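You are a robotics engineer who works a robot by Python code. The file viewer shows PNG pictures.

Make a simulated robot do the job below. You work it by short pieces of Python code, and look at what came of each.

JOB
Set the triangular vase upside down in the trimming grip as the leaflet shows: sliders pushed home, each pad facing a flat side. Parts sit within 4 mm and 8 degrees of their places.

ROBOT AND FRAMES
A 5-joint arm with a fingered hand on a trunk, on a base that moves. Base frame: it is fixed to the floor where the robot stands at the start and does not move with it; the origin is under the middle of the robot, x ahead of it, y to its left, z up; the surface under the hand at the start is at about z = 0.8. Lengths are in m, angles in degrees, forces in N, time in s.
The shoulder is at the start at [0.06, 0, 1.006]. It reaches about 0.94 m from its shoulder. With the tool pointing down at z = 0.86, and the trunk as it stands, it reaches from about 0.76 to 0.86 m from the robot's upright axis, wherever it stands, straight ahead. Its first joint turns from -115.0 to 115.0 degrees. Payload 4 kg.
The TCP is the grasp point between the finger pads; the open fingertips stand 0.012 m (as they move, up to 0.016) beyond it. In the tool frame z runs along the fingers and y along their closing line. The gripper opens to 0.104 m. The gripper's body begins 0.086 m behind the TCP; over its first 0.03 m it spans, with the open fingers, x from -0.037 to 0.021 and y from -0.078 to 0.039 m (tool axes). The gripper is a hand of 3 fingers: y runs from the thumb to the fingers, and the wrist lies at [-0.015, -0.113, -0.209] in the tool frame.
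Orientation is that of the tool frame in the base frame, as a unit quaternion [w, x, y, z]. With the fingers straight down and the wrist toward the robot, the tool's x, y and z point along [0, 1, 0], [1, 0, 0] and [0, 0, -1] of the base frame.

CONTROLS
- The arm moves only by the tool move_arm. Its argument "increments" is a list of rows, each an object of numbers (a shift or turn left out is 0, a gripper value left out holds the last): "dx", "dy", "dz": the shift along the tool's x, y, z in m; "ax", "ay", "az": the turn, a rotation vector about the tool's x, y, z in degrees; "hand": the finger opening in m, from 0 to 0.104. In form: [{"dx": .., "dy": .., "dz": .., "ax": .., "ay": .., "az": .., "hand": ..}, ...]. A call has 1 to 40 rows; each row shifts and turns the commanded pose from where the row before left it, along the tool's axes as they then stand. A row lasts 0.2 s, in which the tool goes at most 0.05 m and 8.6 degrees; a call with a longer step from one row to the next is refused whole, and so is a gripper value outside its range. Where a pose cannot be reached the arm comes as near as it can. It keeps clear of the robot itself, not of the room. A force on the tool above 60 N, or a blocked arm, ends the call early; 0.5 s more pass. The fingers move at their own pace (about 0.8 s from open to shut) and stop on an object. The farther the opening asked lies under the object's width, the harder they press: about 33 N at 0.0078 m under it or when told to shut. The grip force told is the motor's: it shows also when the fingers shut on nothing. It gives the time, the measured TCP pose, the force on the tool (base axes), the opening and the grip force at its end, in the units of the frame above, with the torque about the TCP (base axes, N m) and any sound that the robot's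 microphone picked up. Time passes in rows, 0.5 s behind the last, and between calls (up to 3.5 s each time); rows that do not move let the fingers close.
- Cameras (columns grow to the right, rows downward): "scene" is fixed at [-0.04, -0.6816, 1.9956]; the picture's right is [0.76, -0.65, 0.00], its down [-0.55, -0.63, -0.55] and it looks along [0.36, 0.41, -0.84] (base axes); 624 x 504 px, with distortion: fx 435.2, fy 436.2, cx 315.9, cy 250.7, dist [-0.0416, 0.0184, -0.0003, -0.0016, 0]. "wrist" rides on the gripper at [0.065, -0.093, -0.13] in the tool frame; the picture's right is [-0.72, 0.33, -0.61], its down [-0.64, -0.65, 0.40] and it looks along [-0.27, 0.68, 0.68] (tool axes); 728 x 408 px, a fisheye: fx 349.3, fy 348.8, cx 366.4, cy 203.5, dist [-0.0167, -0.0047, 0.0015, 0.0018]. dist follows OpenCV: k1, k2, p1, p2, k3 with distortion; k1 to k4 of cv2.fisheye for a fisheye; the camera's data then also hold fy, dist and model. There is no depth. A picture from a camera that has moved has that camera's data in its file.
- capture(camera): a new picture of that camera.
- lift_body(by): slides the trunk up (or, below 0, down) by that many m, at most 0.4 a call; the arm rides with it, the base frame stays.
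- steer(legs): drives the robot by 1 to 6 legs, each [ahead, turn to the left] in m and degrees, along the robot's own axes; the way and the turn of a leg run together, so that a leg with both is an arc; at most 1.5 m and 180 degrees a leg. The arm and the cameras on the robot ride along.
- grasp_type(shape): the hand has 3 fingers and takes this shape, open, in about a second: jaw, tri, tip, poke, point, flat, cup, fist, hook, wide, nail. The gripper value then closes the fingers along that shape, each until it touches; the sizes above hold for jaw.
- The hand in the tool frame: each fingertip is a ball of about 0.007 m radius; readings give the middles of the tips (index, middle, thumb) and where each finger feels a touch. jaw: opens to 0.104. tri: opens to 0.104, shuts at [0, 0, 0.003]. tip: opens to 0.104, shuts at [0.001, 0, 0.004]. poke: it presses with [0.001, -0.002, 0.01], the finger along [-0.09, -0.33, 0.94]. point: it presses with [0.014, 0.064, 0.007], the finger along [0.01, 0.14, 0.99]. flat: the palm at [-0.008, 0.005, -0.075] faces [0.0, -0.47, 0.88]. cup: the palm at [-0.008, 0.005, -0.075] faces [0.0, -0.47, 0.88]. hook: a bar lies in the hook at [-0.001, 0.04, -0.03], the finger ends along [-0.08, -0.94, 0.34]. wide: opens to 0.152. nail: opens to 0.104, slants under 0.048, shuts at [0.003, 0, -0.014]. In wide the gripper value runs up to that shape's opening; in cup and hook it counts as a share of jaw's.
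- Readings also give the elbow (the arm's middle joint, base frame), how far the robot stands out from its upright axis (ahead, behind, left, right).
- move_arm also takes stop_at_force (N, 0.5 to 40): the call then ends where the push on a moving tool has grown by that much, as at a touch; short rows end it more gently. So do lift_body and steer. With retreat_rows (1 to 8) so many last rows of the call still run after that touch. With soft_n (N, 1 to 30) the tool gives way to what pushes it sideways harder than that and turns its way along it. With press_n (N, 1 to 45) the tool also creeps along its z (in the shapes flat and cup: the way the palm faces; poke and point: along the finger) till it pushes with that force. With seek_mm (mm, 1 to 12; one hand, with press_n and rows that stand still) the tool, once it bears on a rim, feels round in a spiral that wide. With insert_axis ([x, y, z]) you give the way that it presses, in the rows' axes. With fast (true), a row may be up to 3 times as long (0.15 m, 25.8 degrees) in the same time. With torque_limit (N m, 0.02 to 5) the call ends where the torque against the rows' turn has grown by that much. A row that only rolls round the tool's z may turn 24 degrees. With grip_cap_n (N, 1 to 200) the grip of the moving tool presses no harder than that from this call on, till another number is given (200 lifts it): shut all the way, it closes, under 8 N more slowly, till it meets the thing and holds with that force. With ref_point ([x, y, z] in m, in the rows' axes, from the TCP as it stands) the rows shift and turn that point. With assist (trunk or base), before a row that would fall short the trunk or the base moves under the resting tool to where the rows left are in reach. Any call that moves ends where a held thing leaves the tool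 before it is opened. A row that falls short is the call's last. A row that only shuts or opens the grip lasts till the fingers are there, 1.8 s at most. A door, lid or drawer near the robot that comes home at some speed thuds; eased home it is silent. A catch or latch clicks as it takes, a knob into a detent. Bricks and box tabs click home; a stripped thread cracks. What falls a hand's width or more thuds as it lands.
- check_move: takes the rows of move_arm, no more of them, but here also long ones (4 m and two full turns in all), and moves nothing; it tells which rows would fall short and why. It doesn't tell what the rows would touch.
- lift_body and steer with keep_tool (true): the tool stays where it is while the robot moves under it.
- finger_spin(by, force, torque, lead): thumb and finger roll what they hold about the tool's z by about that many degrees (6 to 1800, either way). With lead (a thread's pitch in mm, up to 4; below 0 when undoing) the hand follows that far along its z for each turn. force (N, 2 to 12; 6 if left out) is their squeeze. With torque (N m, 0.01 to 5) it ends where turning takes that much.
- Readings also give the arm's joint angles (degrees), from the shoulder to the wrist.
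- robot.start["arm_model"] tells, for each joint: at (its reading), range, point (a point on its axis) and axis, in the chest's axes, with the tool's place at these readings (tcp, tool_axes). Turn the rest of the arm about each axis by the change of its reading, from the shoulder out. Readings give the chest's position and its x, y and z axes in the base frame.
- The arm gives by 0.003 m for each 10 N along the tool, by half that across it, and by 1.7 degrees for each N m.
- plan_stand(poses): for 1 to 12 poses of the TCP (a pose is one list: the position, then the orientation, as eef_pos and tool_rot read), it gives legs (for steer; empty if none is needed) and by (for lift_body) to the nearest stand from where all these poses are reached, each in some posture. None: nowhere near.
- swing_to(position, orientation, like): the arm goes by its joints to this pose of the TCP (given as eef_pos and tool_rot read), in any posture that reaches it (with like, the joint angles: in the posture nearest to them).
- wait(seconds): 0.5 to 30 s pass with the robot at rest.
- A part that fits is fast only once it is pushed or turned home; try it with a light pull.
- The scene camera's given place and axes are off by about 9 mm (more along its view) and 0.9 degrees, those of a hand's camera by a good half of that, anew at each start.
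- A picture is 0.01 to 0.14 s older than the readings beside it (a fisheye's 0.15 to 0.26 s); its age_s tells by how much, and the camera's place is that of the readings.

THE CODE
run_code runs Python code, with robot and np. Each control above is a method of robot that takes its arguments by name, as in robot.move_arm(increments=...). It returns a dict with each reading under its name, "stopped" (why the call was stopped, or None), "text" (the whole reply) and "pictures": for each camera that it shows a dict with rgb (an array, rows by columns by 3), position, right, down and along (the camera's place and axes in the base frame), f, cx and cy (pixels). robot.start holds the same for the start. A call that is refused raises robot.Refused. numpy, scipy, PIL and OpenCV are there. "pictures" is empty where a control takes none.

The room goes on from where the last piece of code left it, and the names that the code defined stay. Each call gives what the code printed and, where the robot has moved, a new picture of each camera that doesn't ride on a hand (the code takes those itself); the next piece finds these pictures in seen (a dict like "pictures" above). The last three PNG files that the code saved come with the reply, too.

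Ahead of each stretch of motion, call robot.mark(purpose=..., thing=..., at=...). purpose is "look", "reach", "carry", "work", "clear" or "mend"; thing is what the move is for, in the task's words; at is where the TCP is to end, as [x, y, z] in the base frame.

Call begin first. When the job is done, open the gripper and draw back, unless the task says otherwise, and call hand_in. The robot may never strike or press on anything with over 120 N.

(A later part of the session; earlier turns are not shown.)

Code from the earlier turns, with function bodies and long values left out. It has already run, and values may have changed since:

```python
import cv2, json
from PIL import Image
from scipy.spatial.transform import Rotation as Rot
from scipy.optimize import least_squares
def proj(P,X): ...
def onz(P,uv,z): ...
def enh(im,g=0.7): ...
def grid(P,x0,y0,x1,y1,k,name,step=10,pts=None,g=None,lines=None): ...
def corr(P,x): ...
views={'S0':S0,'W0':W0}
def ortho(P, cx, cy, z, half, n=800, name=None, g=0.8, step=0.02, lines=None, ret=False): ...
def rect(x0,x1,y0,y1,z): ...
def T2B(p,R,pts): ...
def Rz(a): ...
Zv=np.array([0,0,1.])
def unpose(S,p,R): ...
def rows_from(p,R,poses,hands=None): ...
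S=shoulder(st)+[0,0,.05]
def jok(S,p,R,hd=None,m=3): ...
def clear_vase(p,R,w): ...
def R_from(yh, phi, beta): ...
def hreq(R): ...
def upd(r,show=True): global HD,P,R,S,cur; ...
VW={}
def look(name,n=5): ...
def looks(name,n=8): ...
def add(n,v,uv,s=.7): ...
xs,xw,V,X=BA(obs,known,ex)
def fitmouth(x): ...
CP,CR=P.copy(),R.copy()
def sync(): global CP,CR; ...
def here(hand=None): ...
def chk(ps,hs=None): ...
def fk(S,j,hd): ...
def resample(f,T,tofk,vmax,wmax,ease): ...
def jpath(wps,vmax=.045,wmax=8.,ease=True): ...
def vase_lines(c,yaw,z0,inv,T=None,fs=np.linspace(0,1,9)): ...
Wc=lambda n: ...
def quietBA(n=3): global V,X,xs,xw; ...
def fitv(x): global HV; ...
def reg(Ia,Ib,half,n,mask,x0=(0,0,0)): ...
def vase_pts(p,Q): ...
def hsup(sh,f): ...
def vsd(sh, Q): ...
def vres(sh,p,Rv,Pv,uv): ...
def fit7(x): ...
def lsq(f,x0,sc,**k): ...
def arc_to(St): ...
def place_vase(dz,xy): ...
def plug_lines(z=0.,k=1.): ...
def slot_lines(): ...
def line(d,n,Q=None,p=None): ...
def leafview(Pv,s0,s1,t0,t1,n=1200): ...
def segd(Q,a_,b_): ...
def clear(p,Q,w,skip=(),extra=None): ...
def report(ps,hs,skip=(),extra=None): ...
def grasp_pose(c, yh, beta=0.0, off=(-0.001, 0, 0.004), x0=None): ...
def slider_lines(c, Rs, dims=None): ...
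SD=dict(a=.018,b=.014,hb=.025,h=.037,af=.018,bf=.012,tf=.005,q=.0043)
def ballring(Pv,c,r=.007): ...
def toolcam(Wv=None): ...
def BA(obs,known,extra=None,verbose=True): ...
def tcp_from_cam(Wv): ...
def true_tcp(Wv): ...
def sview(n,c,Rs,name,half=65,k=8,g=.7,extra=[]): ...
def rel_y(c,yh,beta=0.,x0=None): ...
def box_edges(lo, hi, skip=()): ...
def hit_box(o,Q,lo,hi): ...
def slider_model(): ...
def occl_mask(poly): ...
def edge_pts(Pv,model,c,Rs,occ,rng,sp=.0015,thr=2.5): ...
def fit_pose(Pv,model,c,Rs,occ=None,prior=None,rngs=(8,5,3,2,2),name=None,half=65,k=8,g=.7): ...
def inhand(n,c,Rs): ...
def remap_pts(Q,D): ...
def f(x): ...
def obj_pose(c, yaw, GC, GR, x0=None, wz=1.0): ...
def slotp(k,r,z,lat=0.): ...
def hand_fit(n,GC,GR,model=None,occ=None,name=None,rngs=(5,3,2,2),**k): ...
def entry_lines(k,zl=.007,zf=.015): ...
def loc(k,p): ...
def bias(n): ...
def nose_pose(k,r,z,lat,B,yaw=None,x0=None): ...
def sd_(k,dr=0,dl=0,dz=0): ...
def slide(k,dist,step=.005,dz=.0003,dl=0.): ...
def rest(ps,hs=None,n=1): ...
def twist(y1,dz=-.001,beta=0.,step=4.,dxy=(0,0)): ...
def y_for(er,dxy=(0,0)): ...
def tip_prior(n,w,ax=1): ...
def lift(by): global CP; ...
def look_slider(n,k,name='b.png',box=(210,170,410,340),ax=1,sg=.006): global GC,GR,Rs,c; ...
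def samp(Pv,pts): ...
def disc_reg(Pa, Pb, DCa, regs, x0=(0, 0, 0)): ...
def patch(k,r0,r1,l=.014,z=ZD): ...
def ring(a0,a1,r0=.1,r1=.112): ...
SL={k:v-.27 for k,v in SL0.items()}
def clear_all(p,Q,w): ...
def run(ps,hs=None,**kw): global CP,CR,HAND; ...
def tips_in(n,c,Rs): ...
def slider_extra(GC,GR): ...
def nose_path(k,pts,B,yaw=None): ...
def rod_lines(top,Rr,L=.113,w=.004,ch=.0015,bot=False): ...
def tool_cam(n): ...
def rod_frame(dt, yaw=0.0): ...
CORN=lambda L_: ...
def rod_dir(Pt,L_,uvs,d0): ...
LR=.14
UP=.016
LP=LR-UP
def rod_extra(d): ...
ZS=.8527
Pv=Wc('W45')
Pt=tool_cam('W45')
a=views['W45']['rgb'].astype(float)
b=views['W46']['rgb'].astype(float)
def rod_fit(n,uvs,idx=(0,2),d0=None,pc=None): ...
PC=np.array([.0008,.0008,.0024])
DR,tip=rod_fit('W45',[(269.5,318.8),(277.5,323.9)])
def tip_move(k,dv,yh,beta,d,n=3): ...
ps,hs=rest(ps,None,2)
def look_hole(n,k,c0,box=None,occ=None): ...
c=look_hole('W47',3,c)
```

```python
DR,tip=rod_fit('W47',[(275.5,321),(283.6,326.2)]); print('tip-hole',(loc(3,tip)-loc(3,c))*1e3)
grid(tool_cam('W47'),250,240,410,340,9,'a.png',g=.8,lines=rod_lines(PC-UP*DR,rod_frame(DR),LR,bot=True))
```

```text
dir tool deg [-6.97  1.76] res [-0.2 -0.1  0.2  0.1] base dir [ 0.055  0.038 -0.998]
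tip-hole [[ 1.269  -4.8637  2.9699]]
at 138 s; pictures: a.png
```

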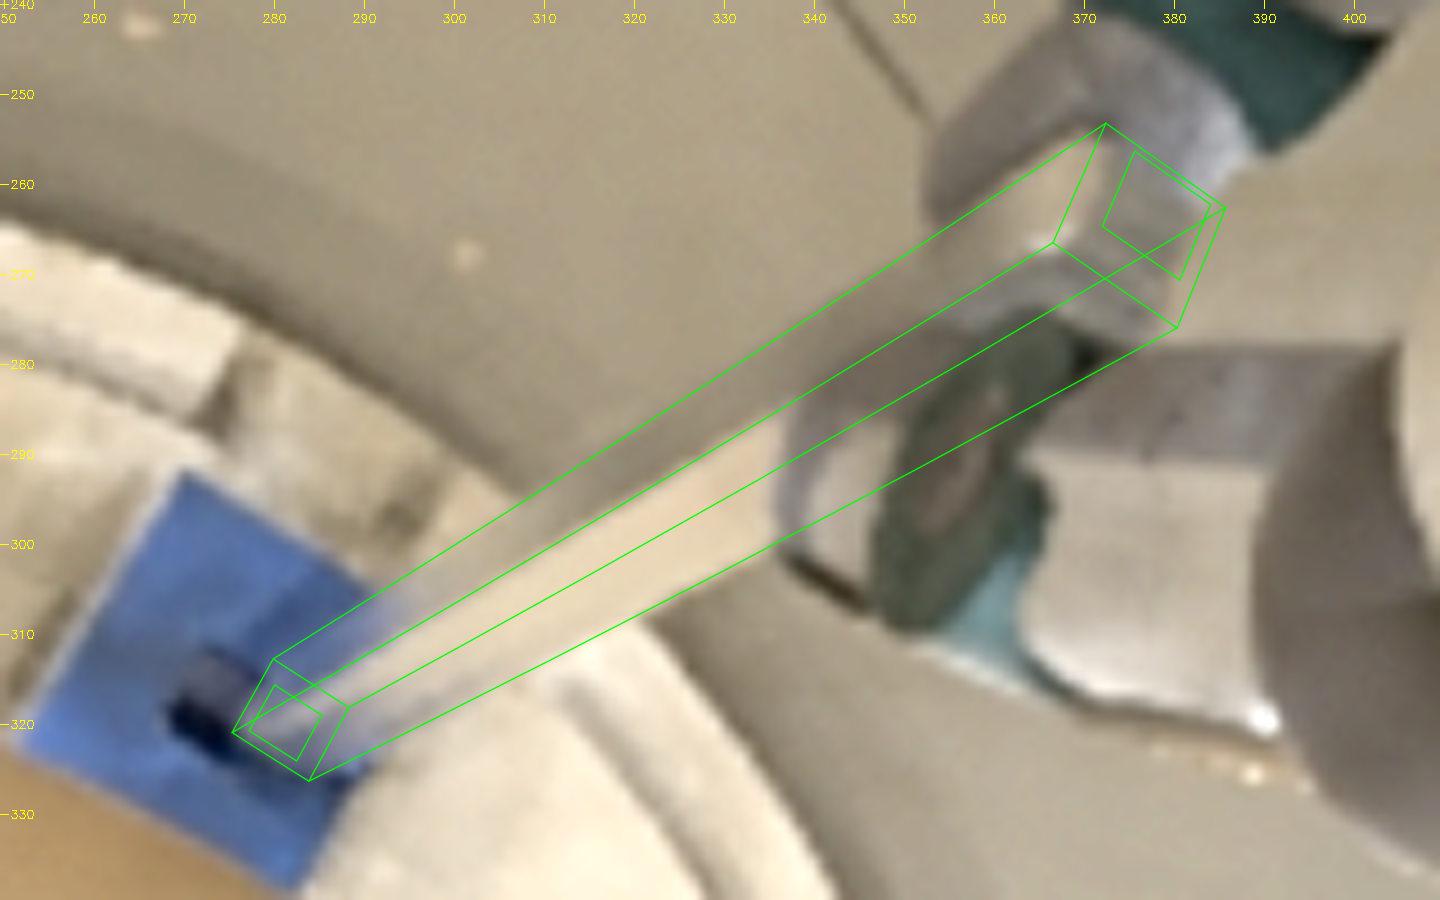

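```python
ps=line(sd_(3,-.0012,.0105,0),3); ps,hs=rest(ps,None,1)
r=run(ps,None); upd(robot.wait(seconds=2.5))
c=look_hole('W48',3,c)
```

```text
t 139.3 stop None P [ 0.3251 -0.6904  0.9816] herho [-72.8  55.5  18.2   0.1] S [ 0.1177 -0.1071  1.1949] base [0.0778, -0.0647, -47.6]
  F [-0.3, 0.7, 0.4] T [-0.01, 0.01, -0.04] gap 0.0101 grip 5.2 J [25.2, 39.5, 0.0, 99.0, 0.0, 7.0, 18.3]
  | touch: [[0.0011, 0.005, 0.0032], -, [0.0013, -0.0031, 0.0017]]
  | joints allow a turn about the tool's z of: [0.0, 0.0]
  off aim mm [-0.1  0.9  0. ] deg [ 0.28 -0.05 -0.04]
t 141.8 stop None P [ 0.3252 -0.6902  0.9818] herho [-72.8  55.5  18.2   0.1] S [ 0.1177 -0.1071  1.1949] base [0.0778, -0.0647, -47.6]
  F [0.0, 0.8, -1.1] T [-0.01, 0.01, 0.02] gap 0.0101 grip 5.3 J [25.2, 39.4, 0.0, 99.1, 0.0, 7.0, 18.3]
  | mean force: [0.08, -0.03, -0.76]
  | touch: [[0.0005, 0.0048, 0.0042], -, [0.0006, -0.0037, 0.0022]]
fit n 71 rms 0.34 c [ 0.3278 -0.6852  0.8527] yaw,pitch,roll [-88.24  -0.     0.  ]
hole [[0.0745 0.0001 0.8527]]
at 142 s; pictures: scene, f.png, b.png
```

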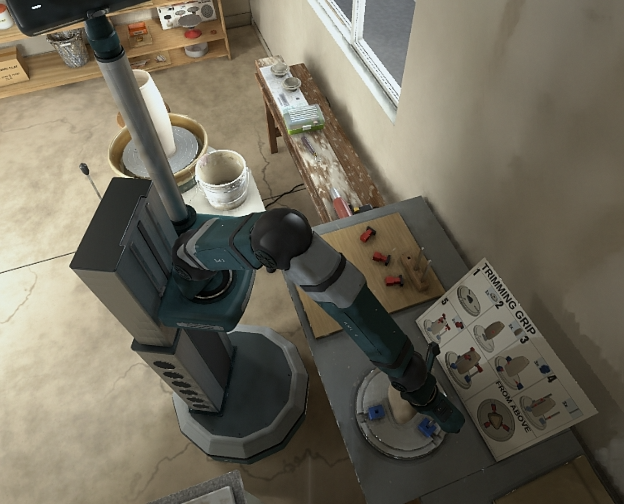

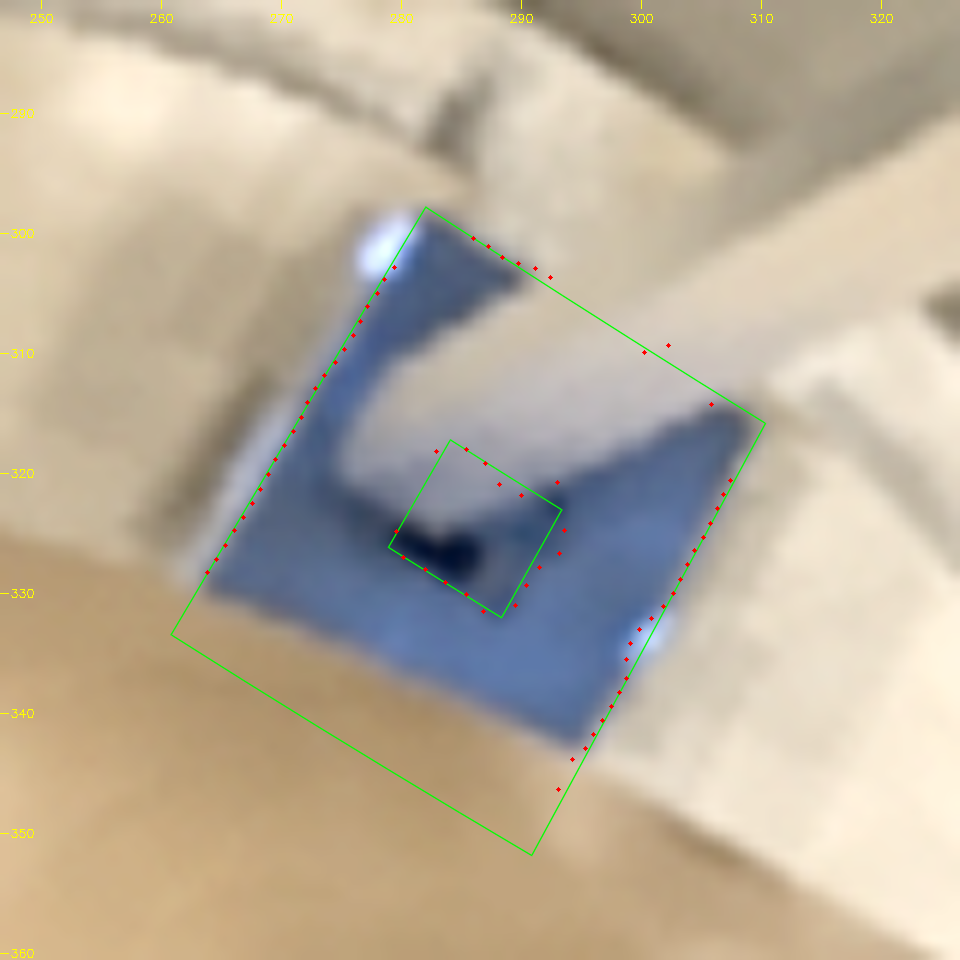

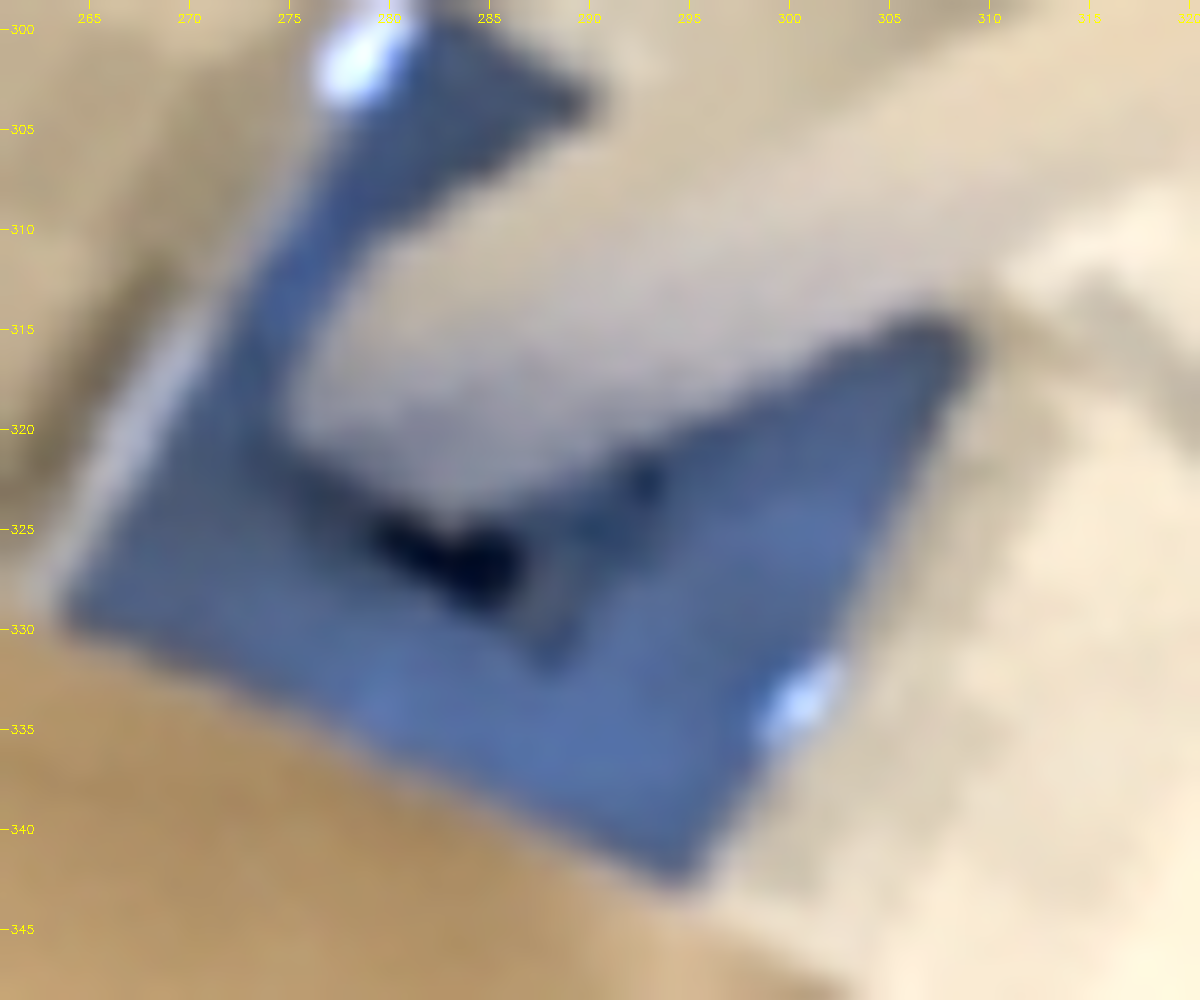

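```python
DR,tip=rod_fit('W48',[(274.3,319.7),(279.3,310.6),(282.7,324.8)],idx=(0,1,2)); dv=(loc(3,tip)-loc(3,c))[0]; print('tip-hole',dv*1e3)
grid(tool_cam('W48'),250,240,410,340,9,'a.png',g=.8,lines=rod_lines(PC-UP*DR,rod_frame(DR),LR,bot=True))
```

```text
dir tool deg [-6.39  2.11] res [ 0.1 -0.4 -0.3  0.5  0.2 -0.1] base dir [ 0.067  0.032 -0.997]
tip-hole [0.8261 7.0623 3.8283]
at 142 s; pictures: a.png
```

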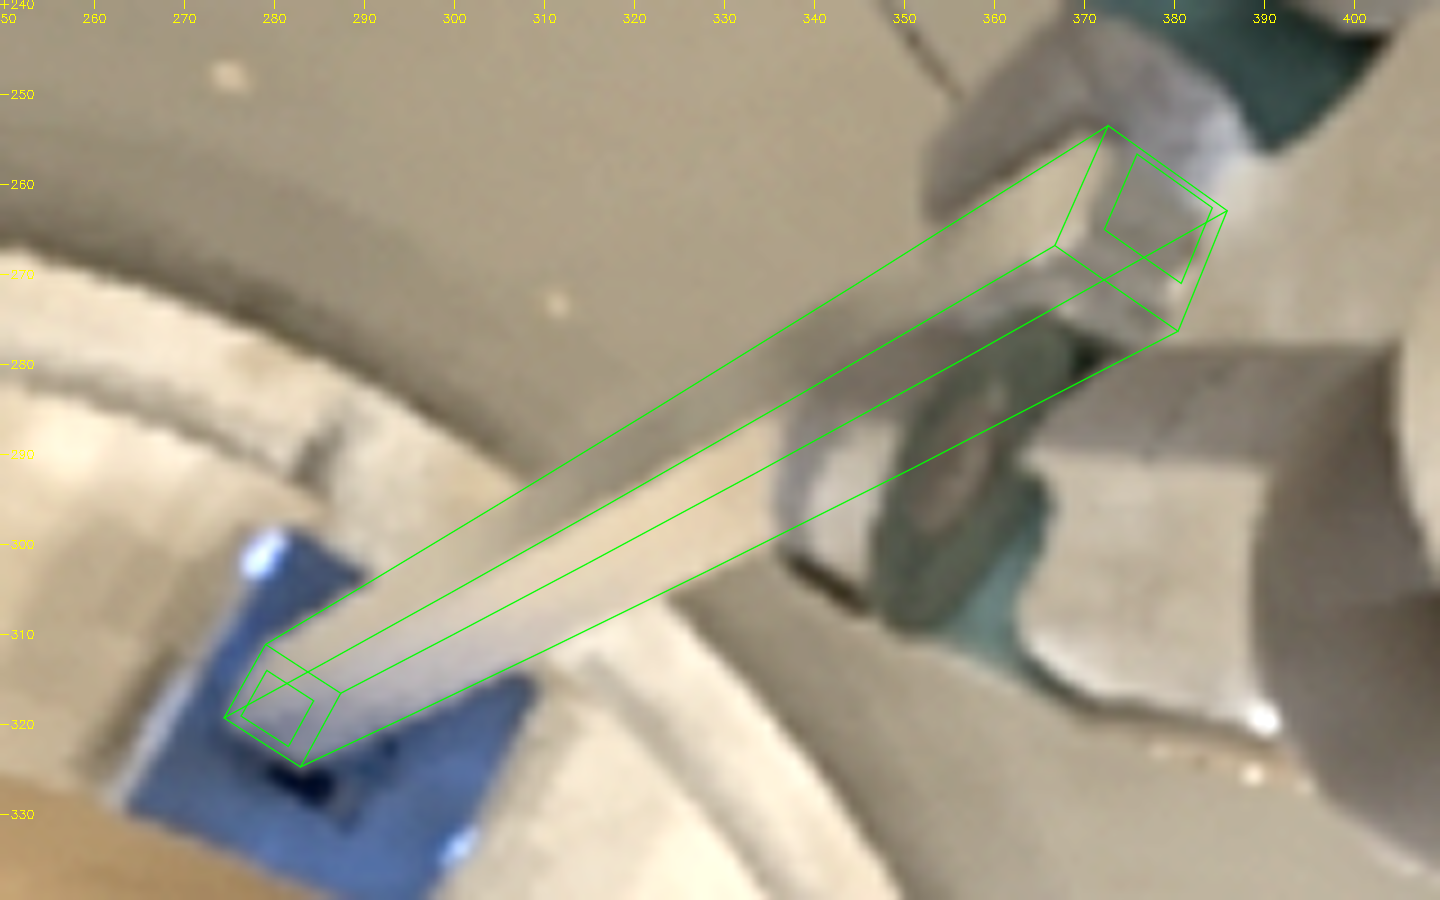

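```python
ps=tip_move(3,(-.0008,-.0069,-.002),SL[3],3.5,DR,5); ps,hs=rest(ps,None,2)
r=run(ps,None)
c=look_hole('W49',3,c)
```

```text
t 143.2 stop None P [ 0.3174 -0.6891  0.9805] herho [-73.4  55.5  18.6  -0.1] S [ 0.1177 -0.1069  1.1949] base [0.0778, -0.0647, -47.6]
  F [0.4, -0.3, 1.3] T [0.0, -0.03, 0.02] gap 0.0101 grip 5.4 J [25.9, 39.3, 0.0, 99.7, 0.0, 6.4, 18.6]
  | mean force: [-0.12, -0.62, 1.08]
  | touch: [[0.0016, 0.0051, 0.0026], -, [0.0015, -0.0032, 0.0022]]
  | joints allow a turn about the tool's z of: [0.0, 0.0]
  off aim mm [-0.3  1.5  1. ] deg [ 0.37  0.1  -0.09]
fit n 66 rms 0.28 c [ 0.328  -0.6849  0.8527] yaw,pitch,roll [-88.1  -0.    0. ]
hole [[0.0742 0.0002 0.8527]]
at 143 s; pictures: scene, f.png, b.png
```

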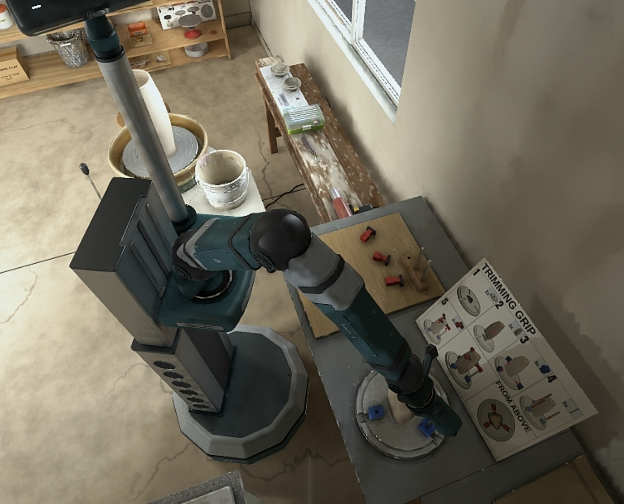

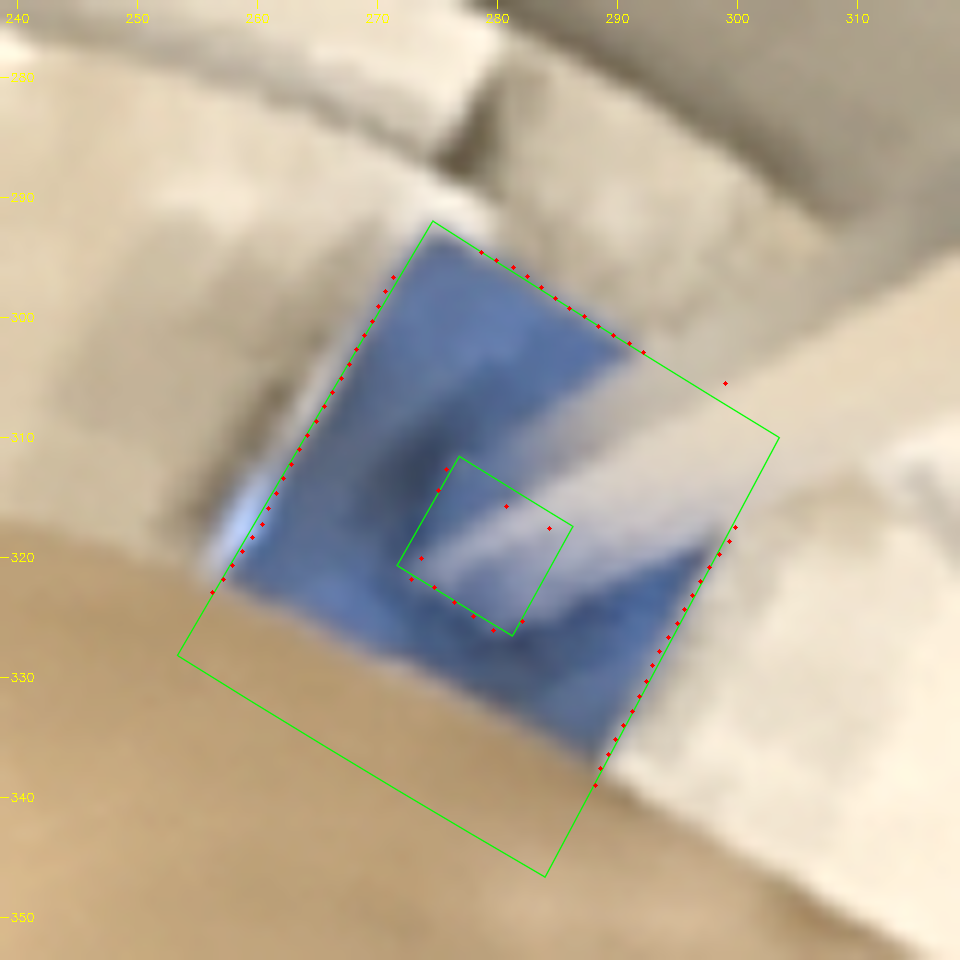

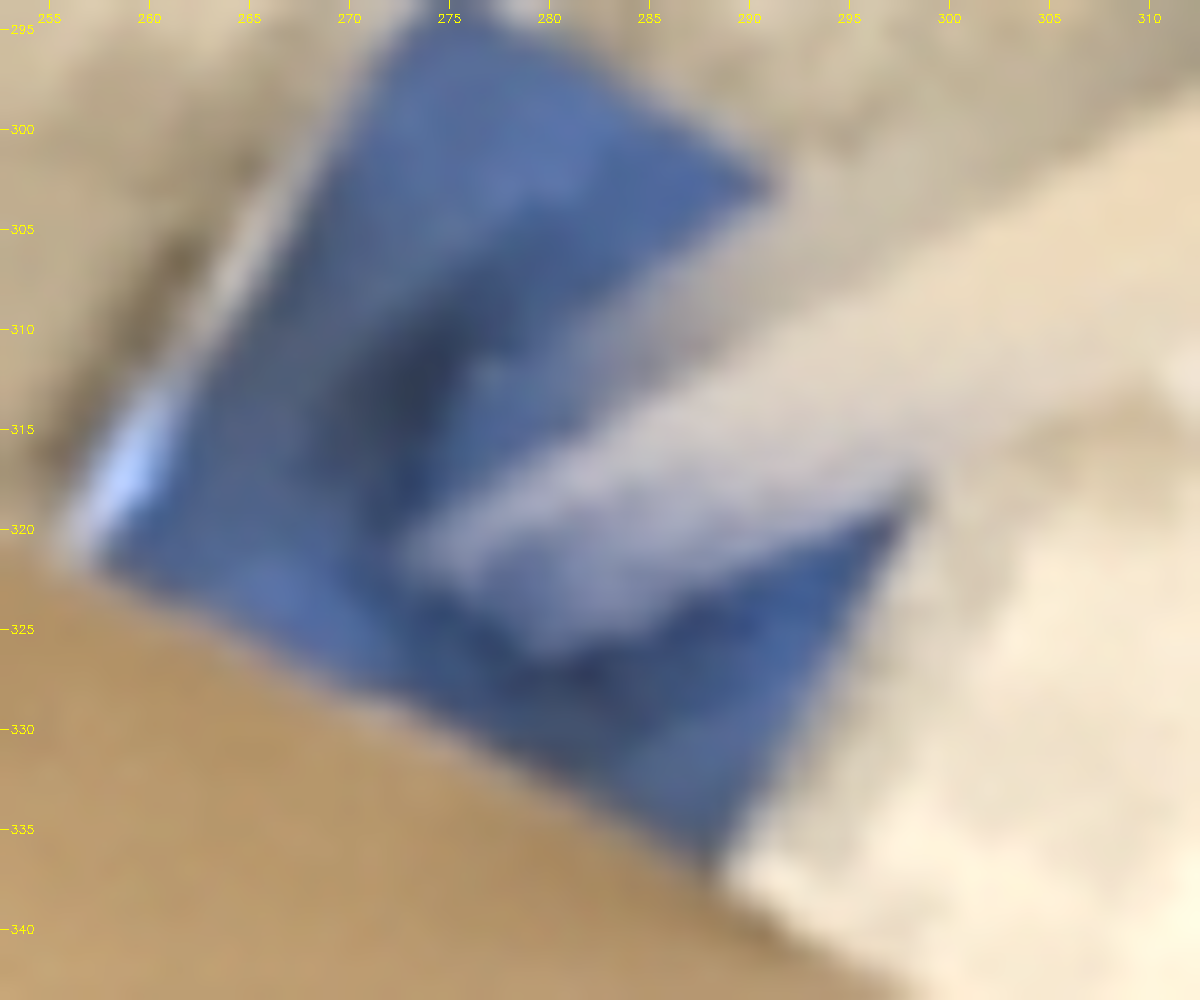

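```python
Pv=Wc('W49'); look('W49b',16); 
pts=np.array([onz(Pv,u,ZS+.0015).ravel() for u in[(272,321.3),(277,312.2),(280.3,326.7)]]); print((loc(3,pts)-loc(3,c))*1e3)
DR,tip=rod_fit('W49',[(272,321.3),(277,312.2),(280.3,326.7)],idx=(0,1,2)); dv=(loc(3,tip)-loc(3,c))[0]; print('tip-hole',dv*1e3)
Pb=Wc('W49b'); im=Pb['rgb'][300:336,260:304].astype(float)
im=(im-im.min((0,1)))/(np.percentile(im,85,axis=(0,1))-im.min((0,1))); im=(np.clip(im,0,1)**.8*255).astype(np.uint8)
Q2=dict(Pb); Q2['rgb']=Pb['rgb'].copy(); Q2['rgb'][300:336,260:304]=im
grid(Q2,260,300,304,336,26,'b.png',step=5)
ortho(Pb,c[0],c[1],ZS,.022,880,'o1.png',step=.004,lines=[T2B(c,Rz(SL[3]),rect(-.00445,.00445,-.00445,.00445,0))])
```

```text
[[-5.1728  4.0652  1.5013]
 [ 3.6011  4.1896  1.5013]
 [-5.4007 -3.7042  1.5013]]
dir tool deg [-5.94  1.03] res [ 0.1 -0.3 -0.3  0.6  0.3 -0.3] base dir [ 0.076  0.052 -0.996]
tip-hole [-1.465   0.4628  1.2232]
at 143 s; pictures: b.png, o1.png
```

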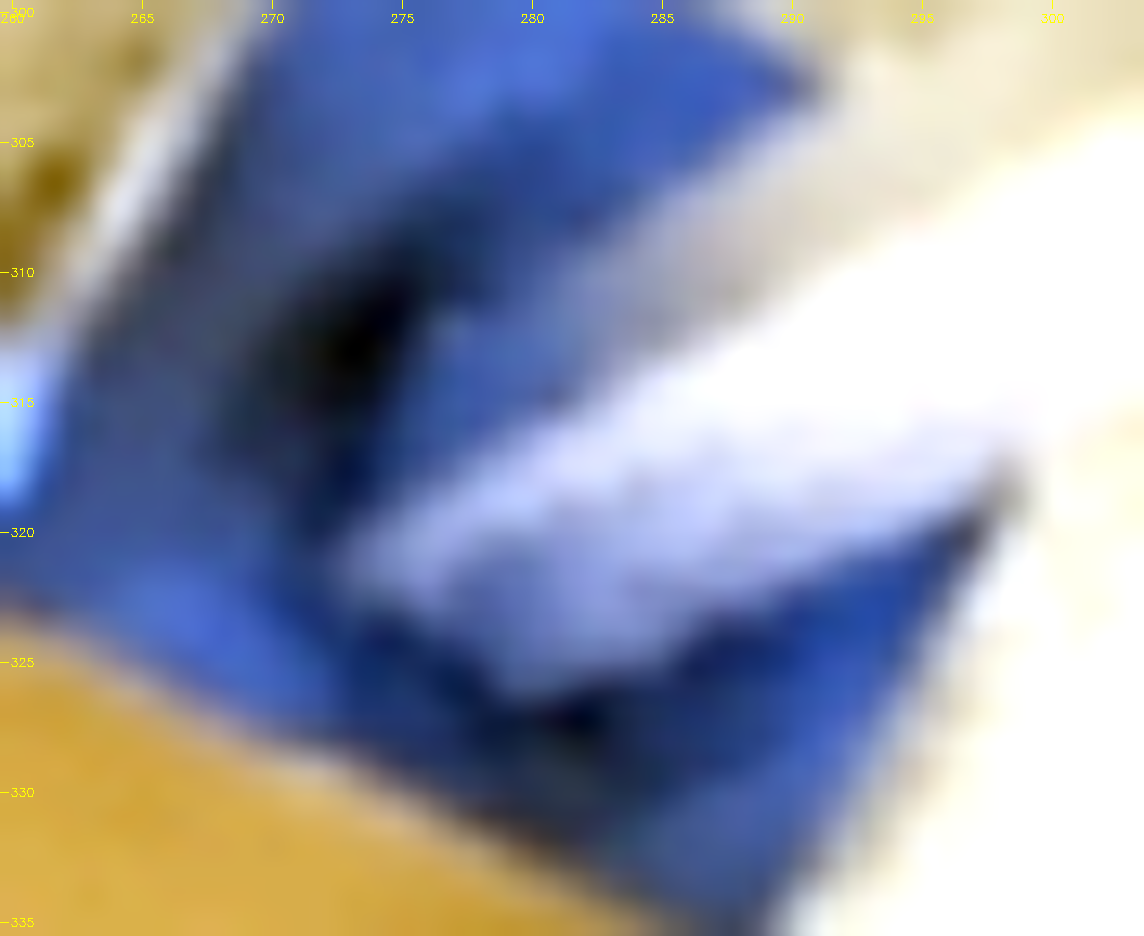

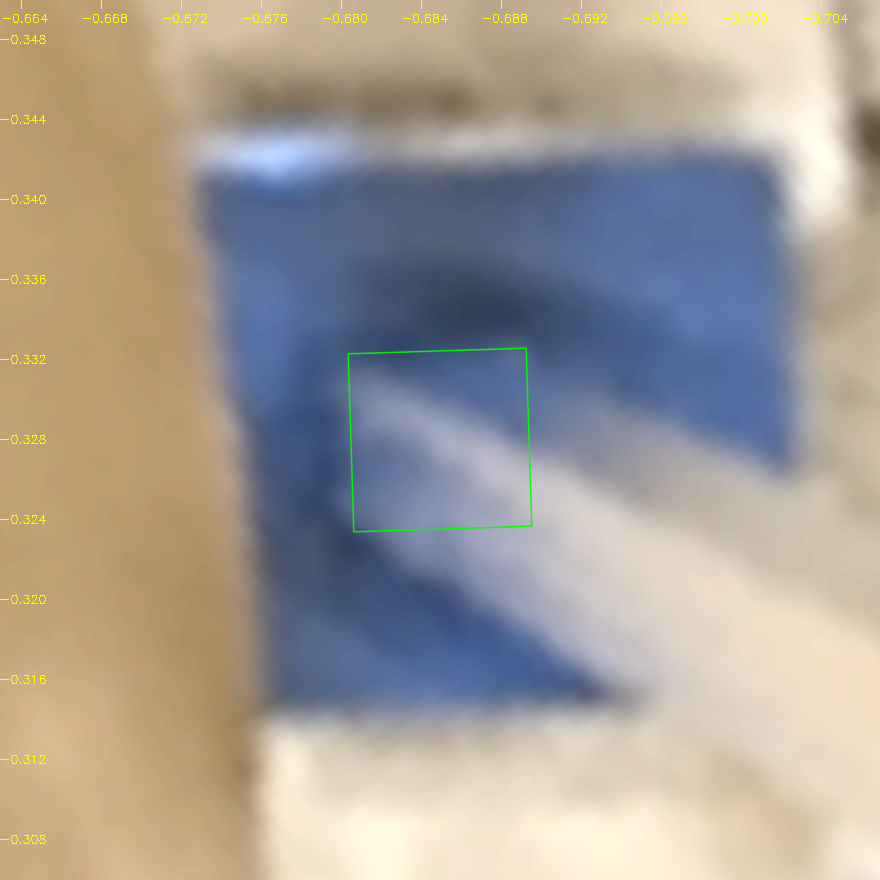

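```python
robot.mark(purpose='work',thing='first rod',at=[float(v) for v in slotp(3,.0765,.96)])
Pb=P.copy(); ps=[];x=None
c0=CP+CR@PC
for f_,dz in[(.3,-.0003),(.65,-.001),(.9,-.002),(1,-.0035),(1,-.005),(1,-.007)]:
    g,Q=grasp_pose(c0+sd_(3,-.0045*f_,.0085*f_,dz),SL[3],3.5,PC,[55,18]); ps.append((g[:3],Q))
ps,hs=rest(ps,None,2)
r=run(ps,None,stop_at_force=3); print(P-Pb)
c=look_hole('W50',3,c)
```

```text
t 145.0 stop None P [ 0.3251 -0.6841  0.9741] herho [-72.5  55.   19.5  -0.1] S [ 0.1163 -0.1083  1.1942] base [0.0778, -0.0647, -47.6]
  F [-0.7, 0.3, 2.1] T [-0.02, 0.03, 0.0] gap 0.0116 grip 5.0 J [25.1, 39.7, 0.0, 100.8, 0.0, 4.5, 19.4]
  | mean force: [0.4, -0.37, 1.82]
  | touch: [[0.0006, 0.0059, 0.0025], -, [-0.0002, -0.0027, 0.0015]]
  | joints allow a turn about the tool's z of: [0.0, 0.0]
  off aim mm [-1.   1.7  1.6] deg [-0.01  0.13  0.13]
[ 0.0077  0.005  -0.0064]
fit n 45 rms 0.33 c [ 0.3293 -0.6835  0.8527] yaw,pitch,roll [-88.18   0.     0.  ]
hole [[0.0729 0.0016 0.8527]]
at 145 s; pictures: scene, f.png, b.png
```

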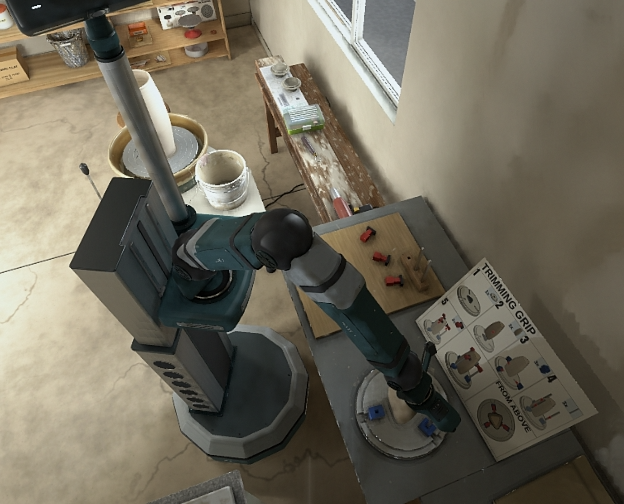

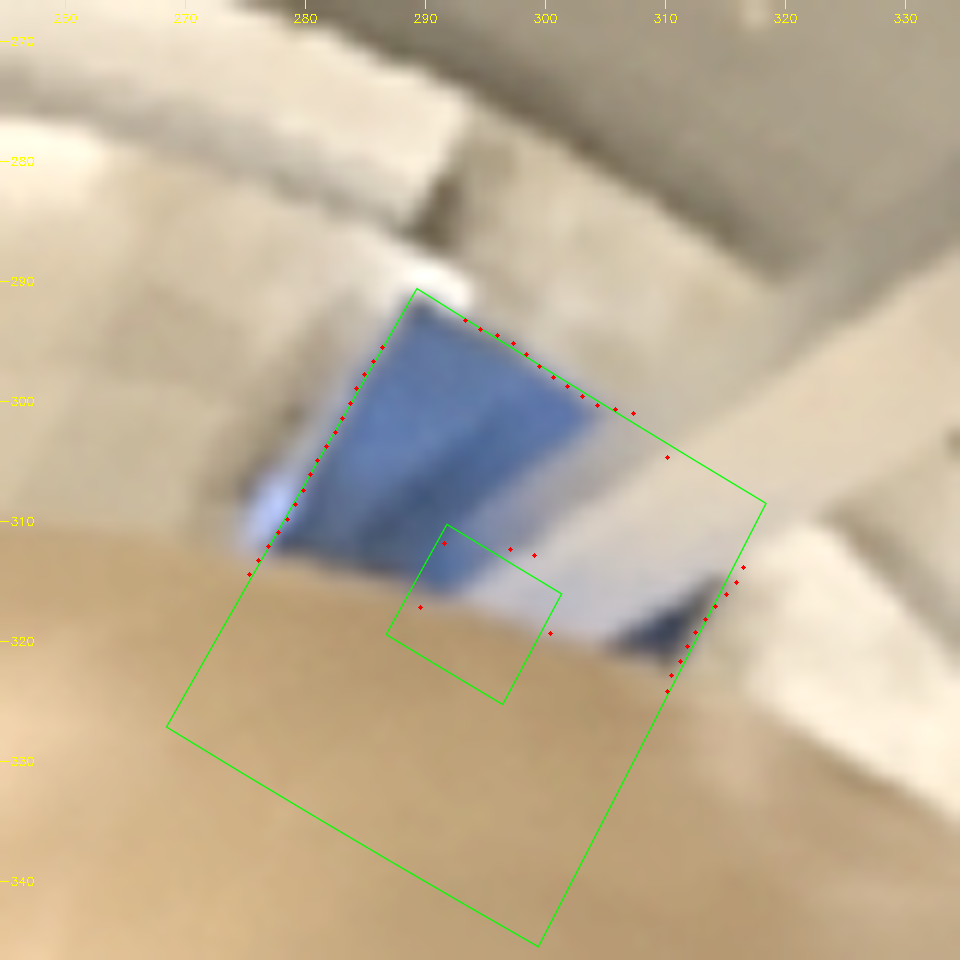

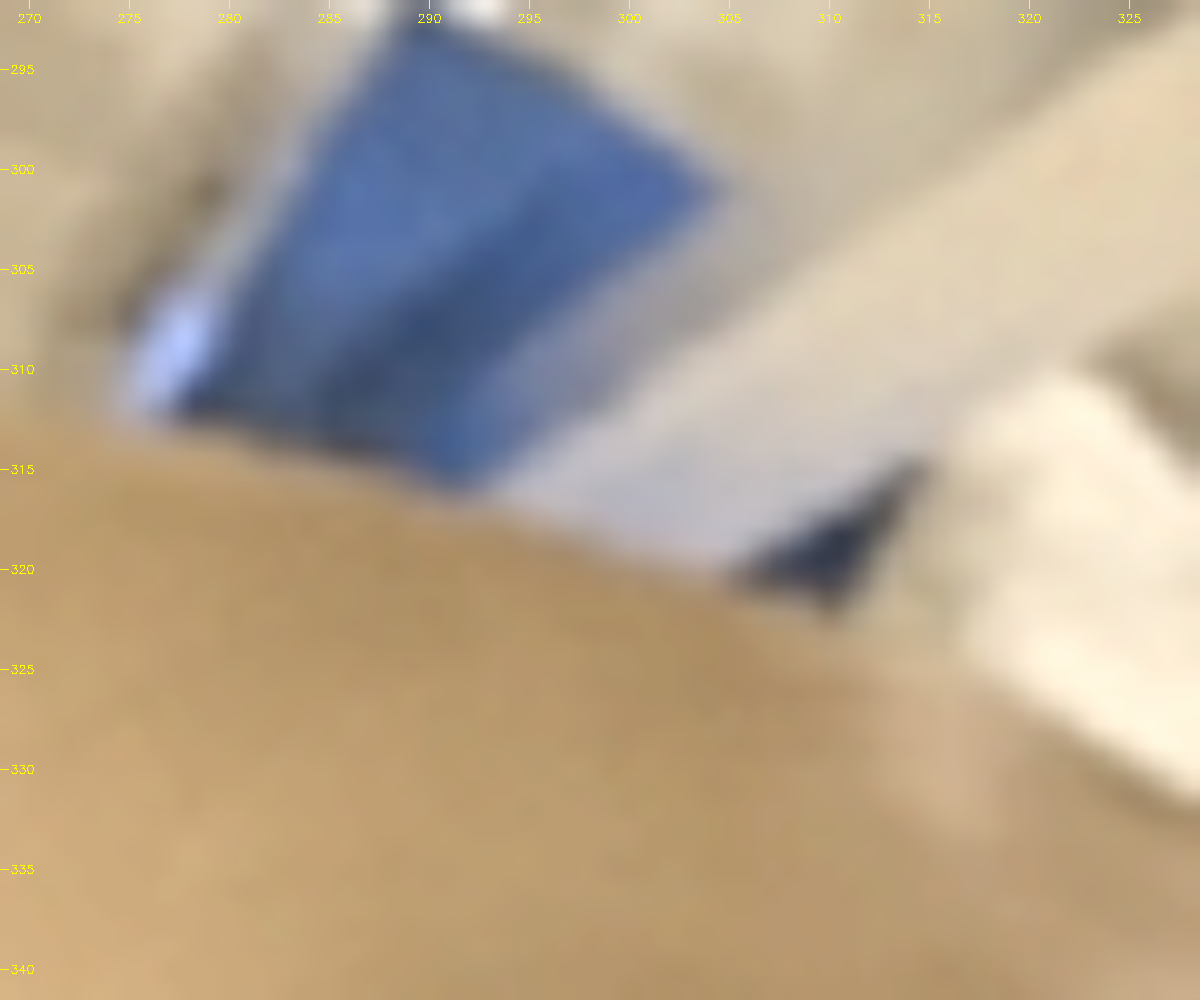

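```python
grid(Wc('W49'),330,230,410,310,10,'a.png',g=.8); grid(Wc('W50'),330,230,410,310,10,'b.png',g=.8)
Image.fromarray(np.hstack([np.array(Image.open('a.png')),np.array(Image.open('b.png'))])).save('c.png')
Image.fromarray(enh(Wc('W50')['rgb'],.8)).resize((1456,816),Image.BICUBIC).save('w.png')
S50=looks('S50'); grid(S50,385,380,455,450,12,'s.png',g=.8)
```

```text
at 145 s; pictures: c.png, w.png, s.png
```

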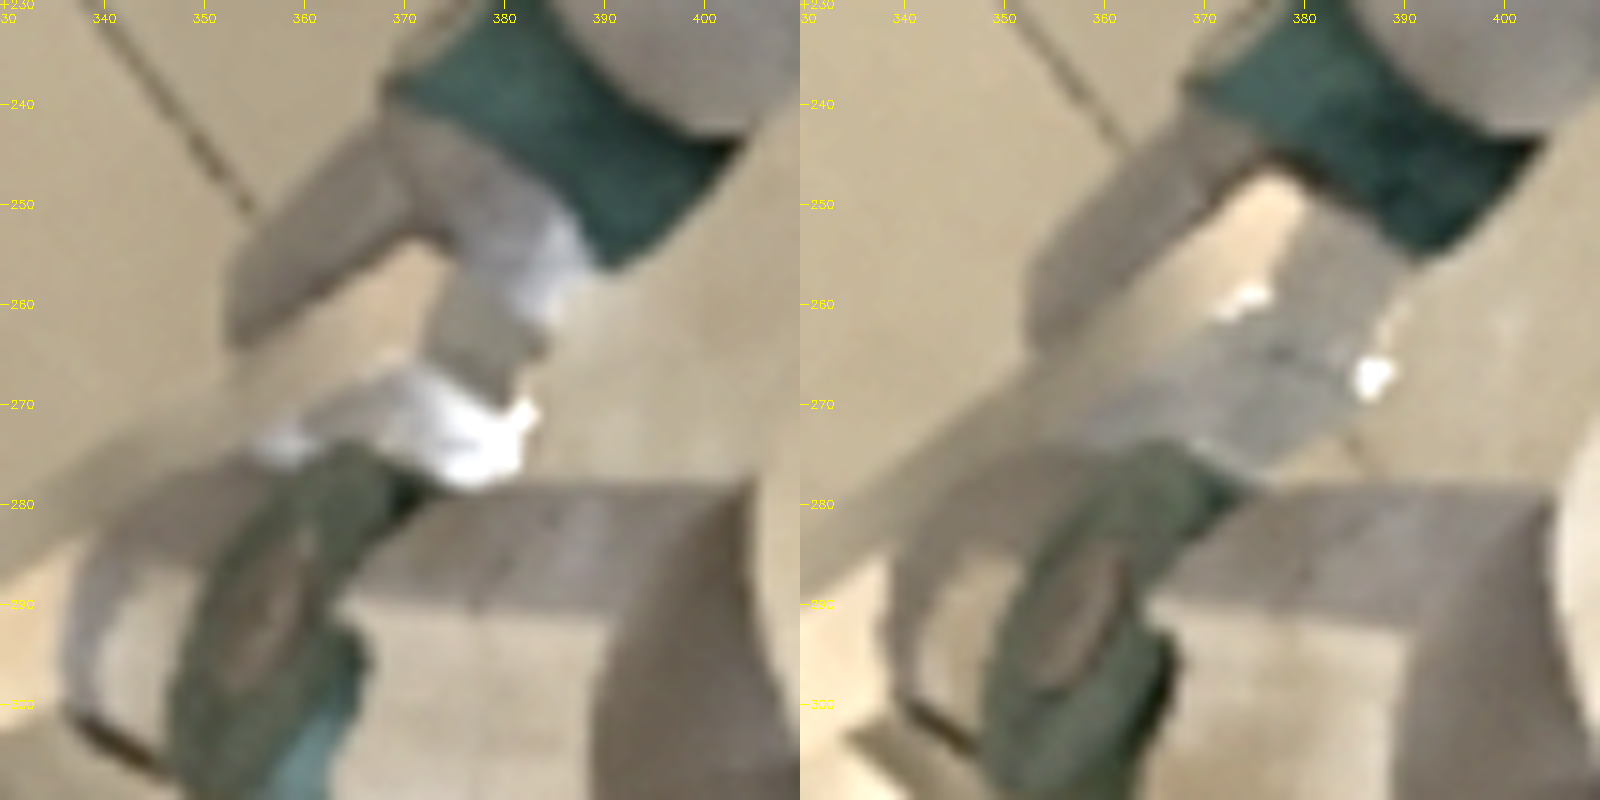

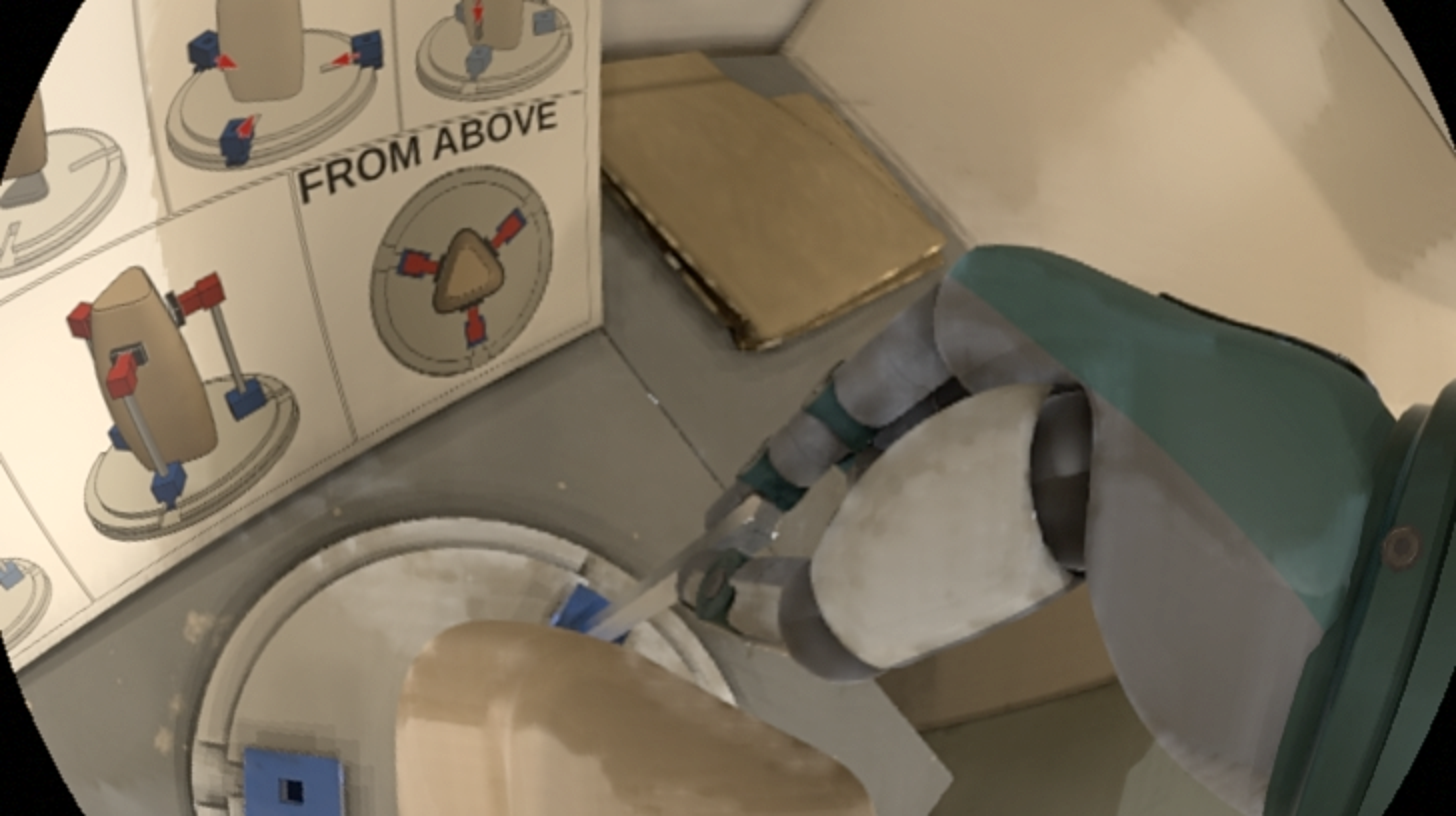

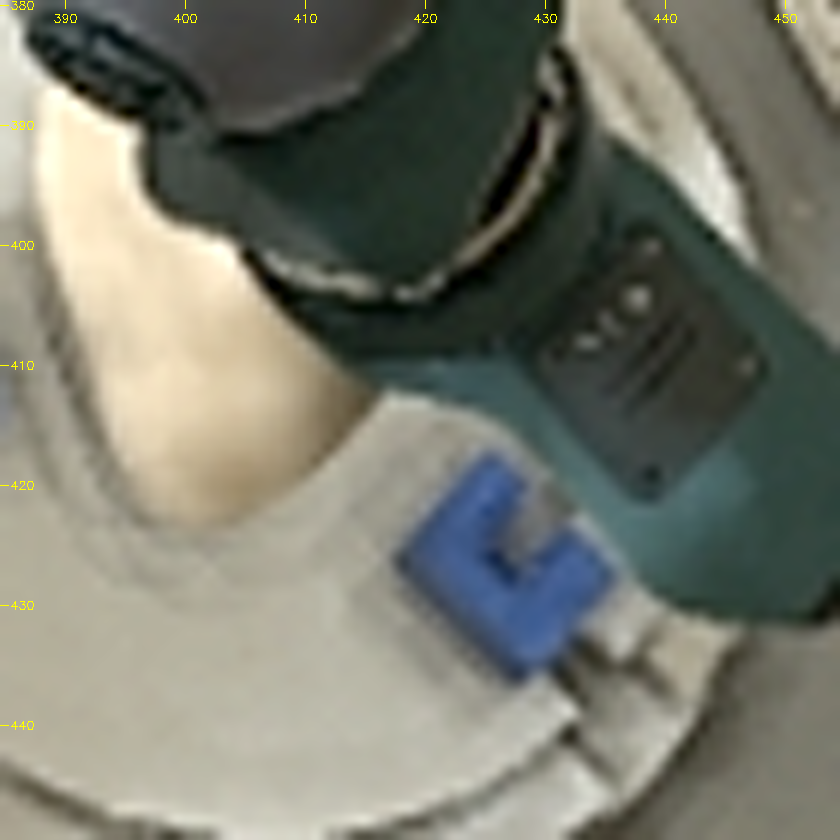

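```python
S50=looks('S50',24); S41c=corr(VW['S41'],xs)
hc=slotp(3,.0762,ZS)
hl=[T2B(hc,Rz(SL[3]),rect(-.00445,.00445,-.00445,.00445,0)),T2B(hc,Rz(SL[3]),rect(-.0178,.0178,-.0139,.0139,0))]
a=ortho(S41c,hc[0],hc[1],ZS,.028,700,None,step=.008,lines=hl); b=ortho(S50,hc[0],hc[1],ZS,.028,700,None,step=.008,lines=hl)
Image.fromarray(np.hstack([a,b])).save('o1.png')
def rod_profile(n,d,pc,up=UP,name='p.png',yaw=0):
    # unwarp: rows along the rod, columns across it (mm, in the plane through the axis facing the camera)
    Pt=tool_cam(n); s=np.linspace(-up-.004,LR-up+.006,150); w=np.linspace(-.010,.010,201); im=np.zeros((150,201,3),np.uint8); ed=[]
    Rr=rod_frame(d,yaw)
    for i,t in enumerate(s):
        q=pc+t*d; v=q-Pt['position']; ax=np.cross(d,v); ax/=np.linalg.norm(ax); uv=proj(Pt,q+np.outer(w,ax)).astype(np.float32)
        im[i]=cv2.remap(Pt['rgb'],uv[None,:,0],uv[None,:,1],cv2.INTER_CUBIC)[0]
    e=[(Rr@np.array(k_))@ax for k_ in([-.004,.004,0],[.004,.004,0],[-.004,-.004,0])]
    im=cv2.resize(enh(im,.9),(402,900),interpolation=cv2.INTER_CUBIC)
    for e_ in e:
        u=int(round((e_+.01)/.02*400+.5))
        for v in range(0,900,60): cv2.line(im,(u,v),(u,v+8),(0,255,0),1)
    return im
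ims=[]
for n,uvs in[('W45',[(269.5,318.8),(277.5,323.9)]),('W48',[(274.3,319.7),(282.7,324.8)]),('W49b',[(272,321.3),(280.3,326.7)])]:
    d,_=rod_fit(n,uvs); ims.append(rod_profile(n,d,PC))
Image.fromarray(np.hstack(ims)).save('p.png')
```

```text
dir tool deg [-4.6  1.2] res [-0.2 -0.2  0.2  0.2] base dir [ 0.082  0.056 -0.995]
dir tool deg [-6.39  1.99] res [-0.  -0.2  0.   0.2] base dir [ 0.067  0.034 -0.997]
dir tool deg [-5.93  0.89] res [-0.1 -0.   0.1  0. ] base dir [ 0.076  0.054 -0.996]
at 145 s; pictures: o1.png, p.png
```

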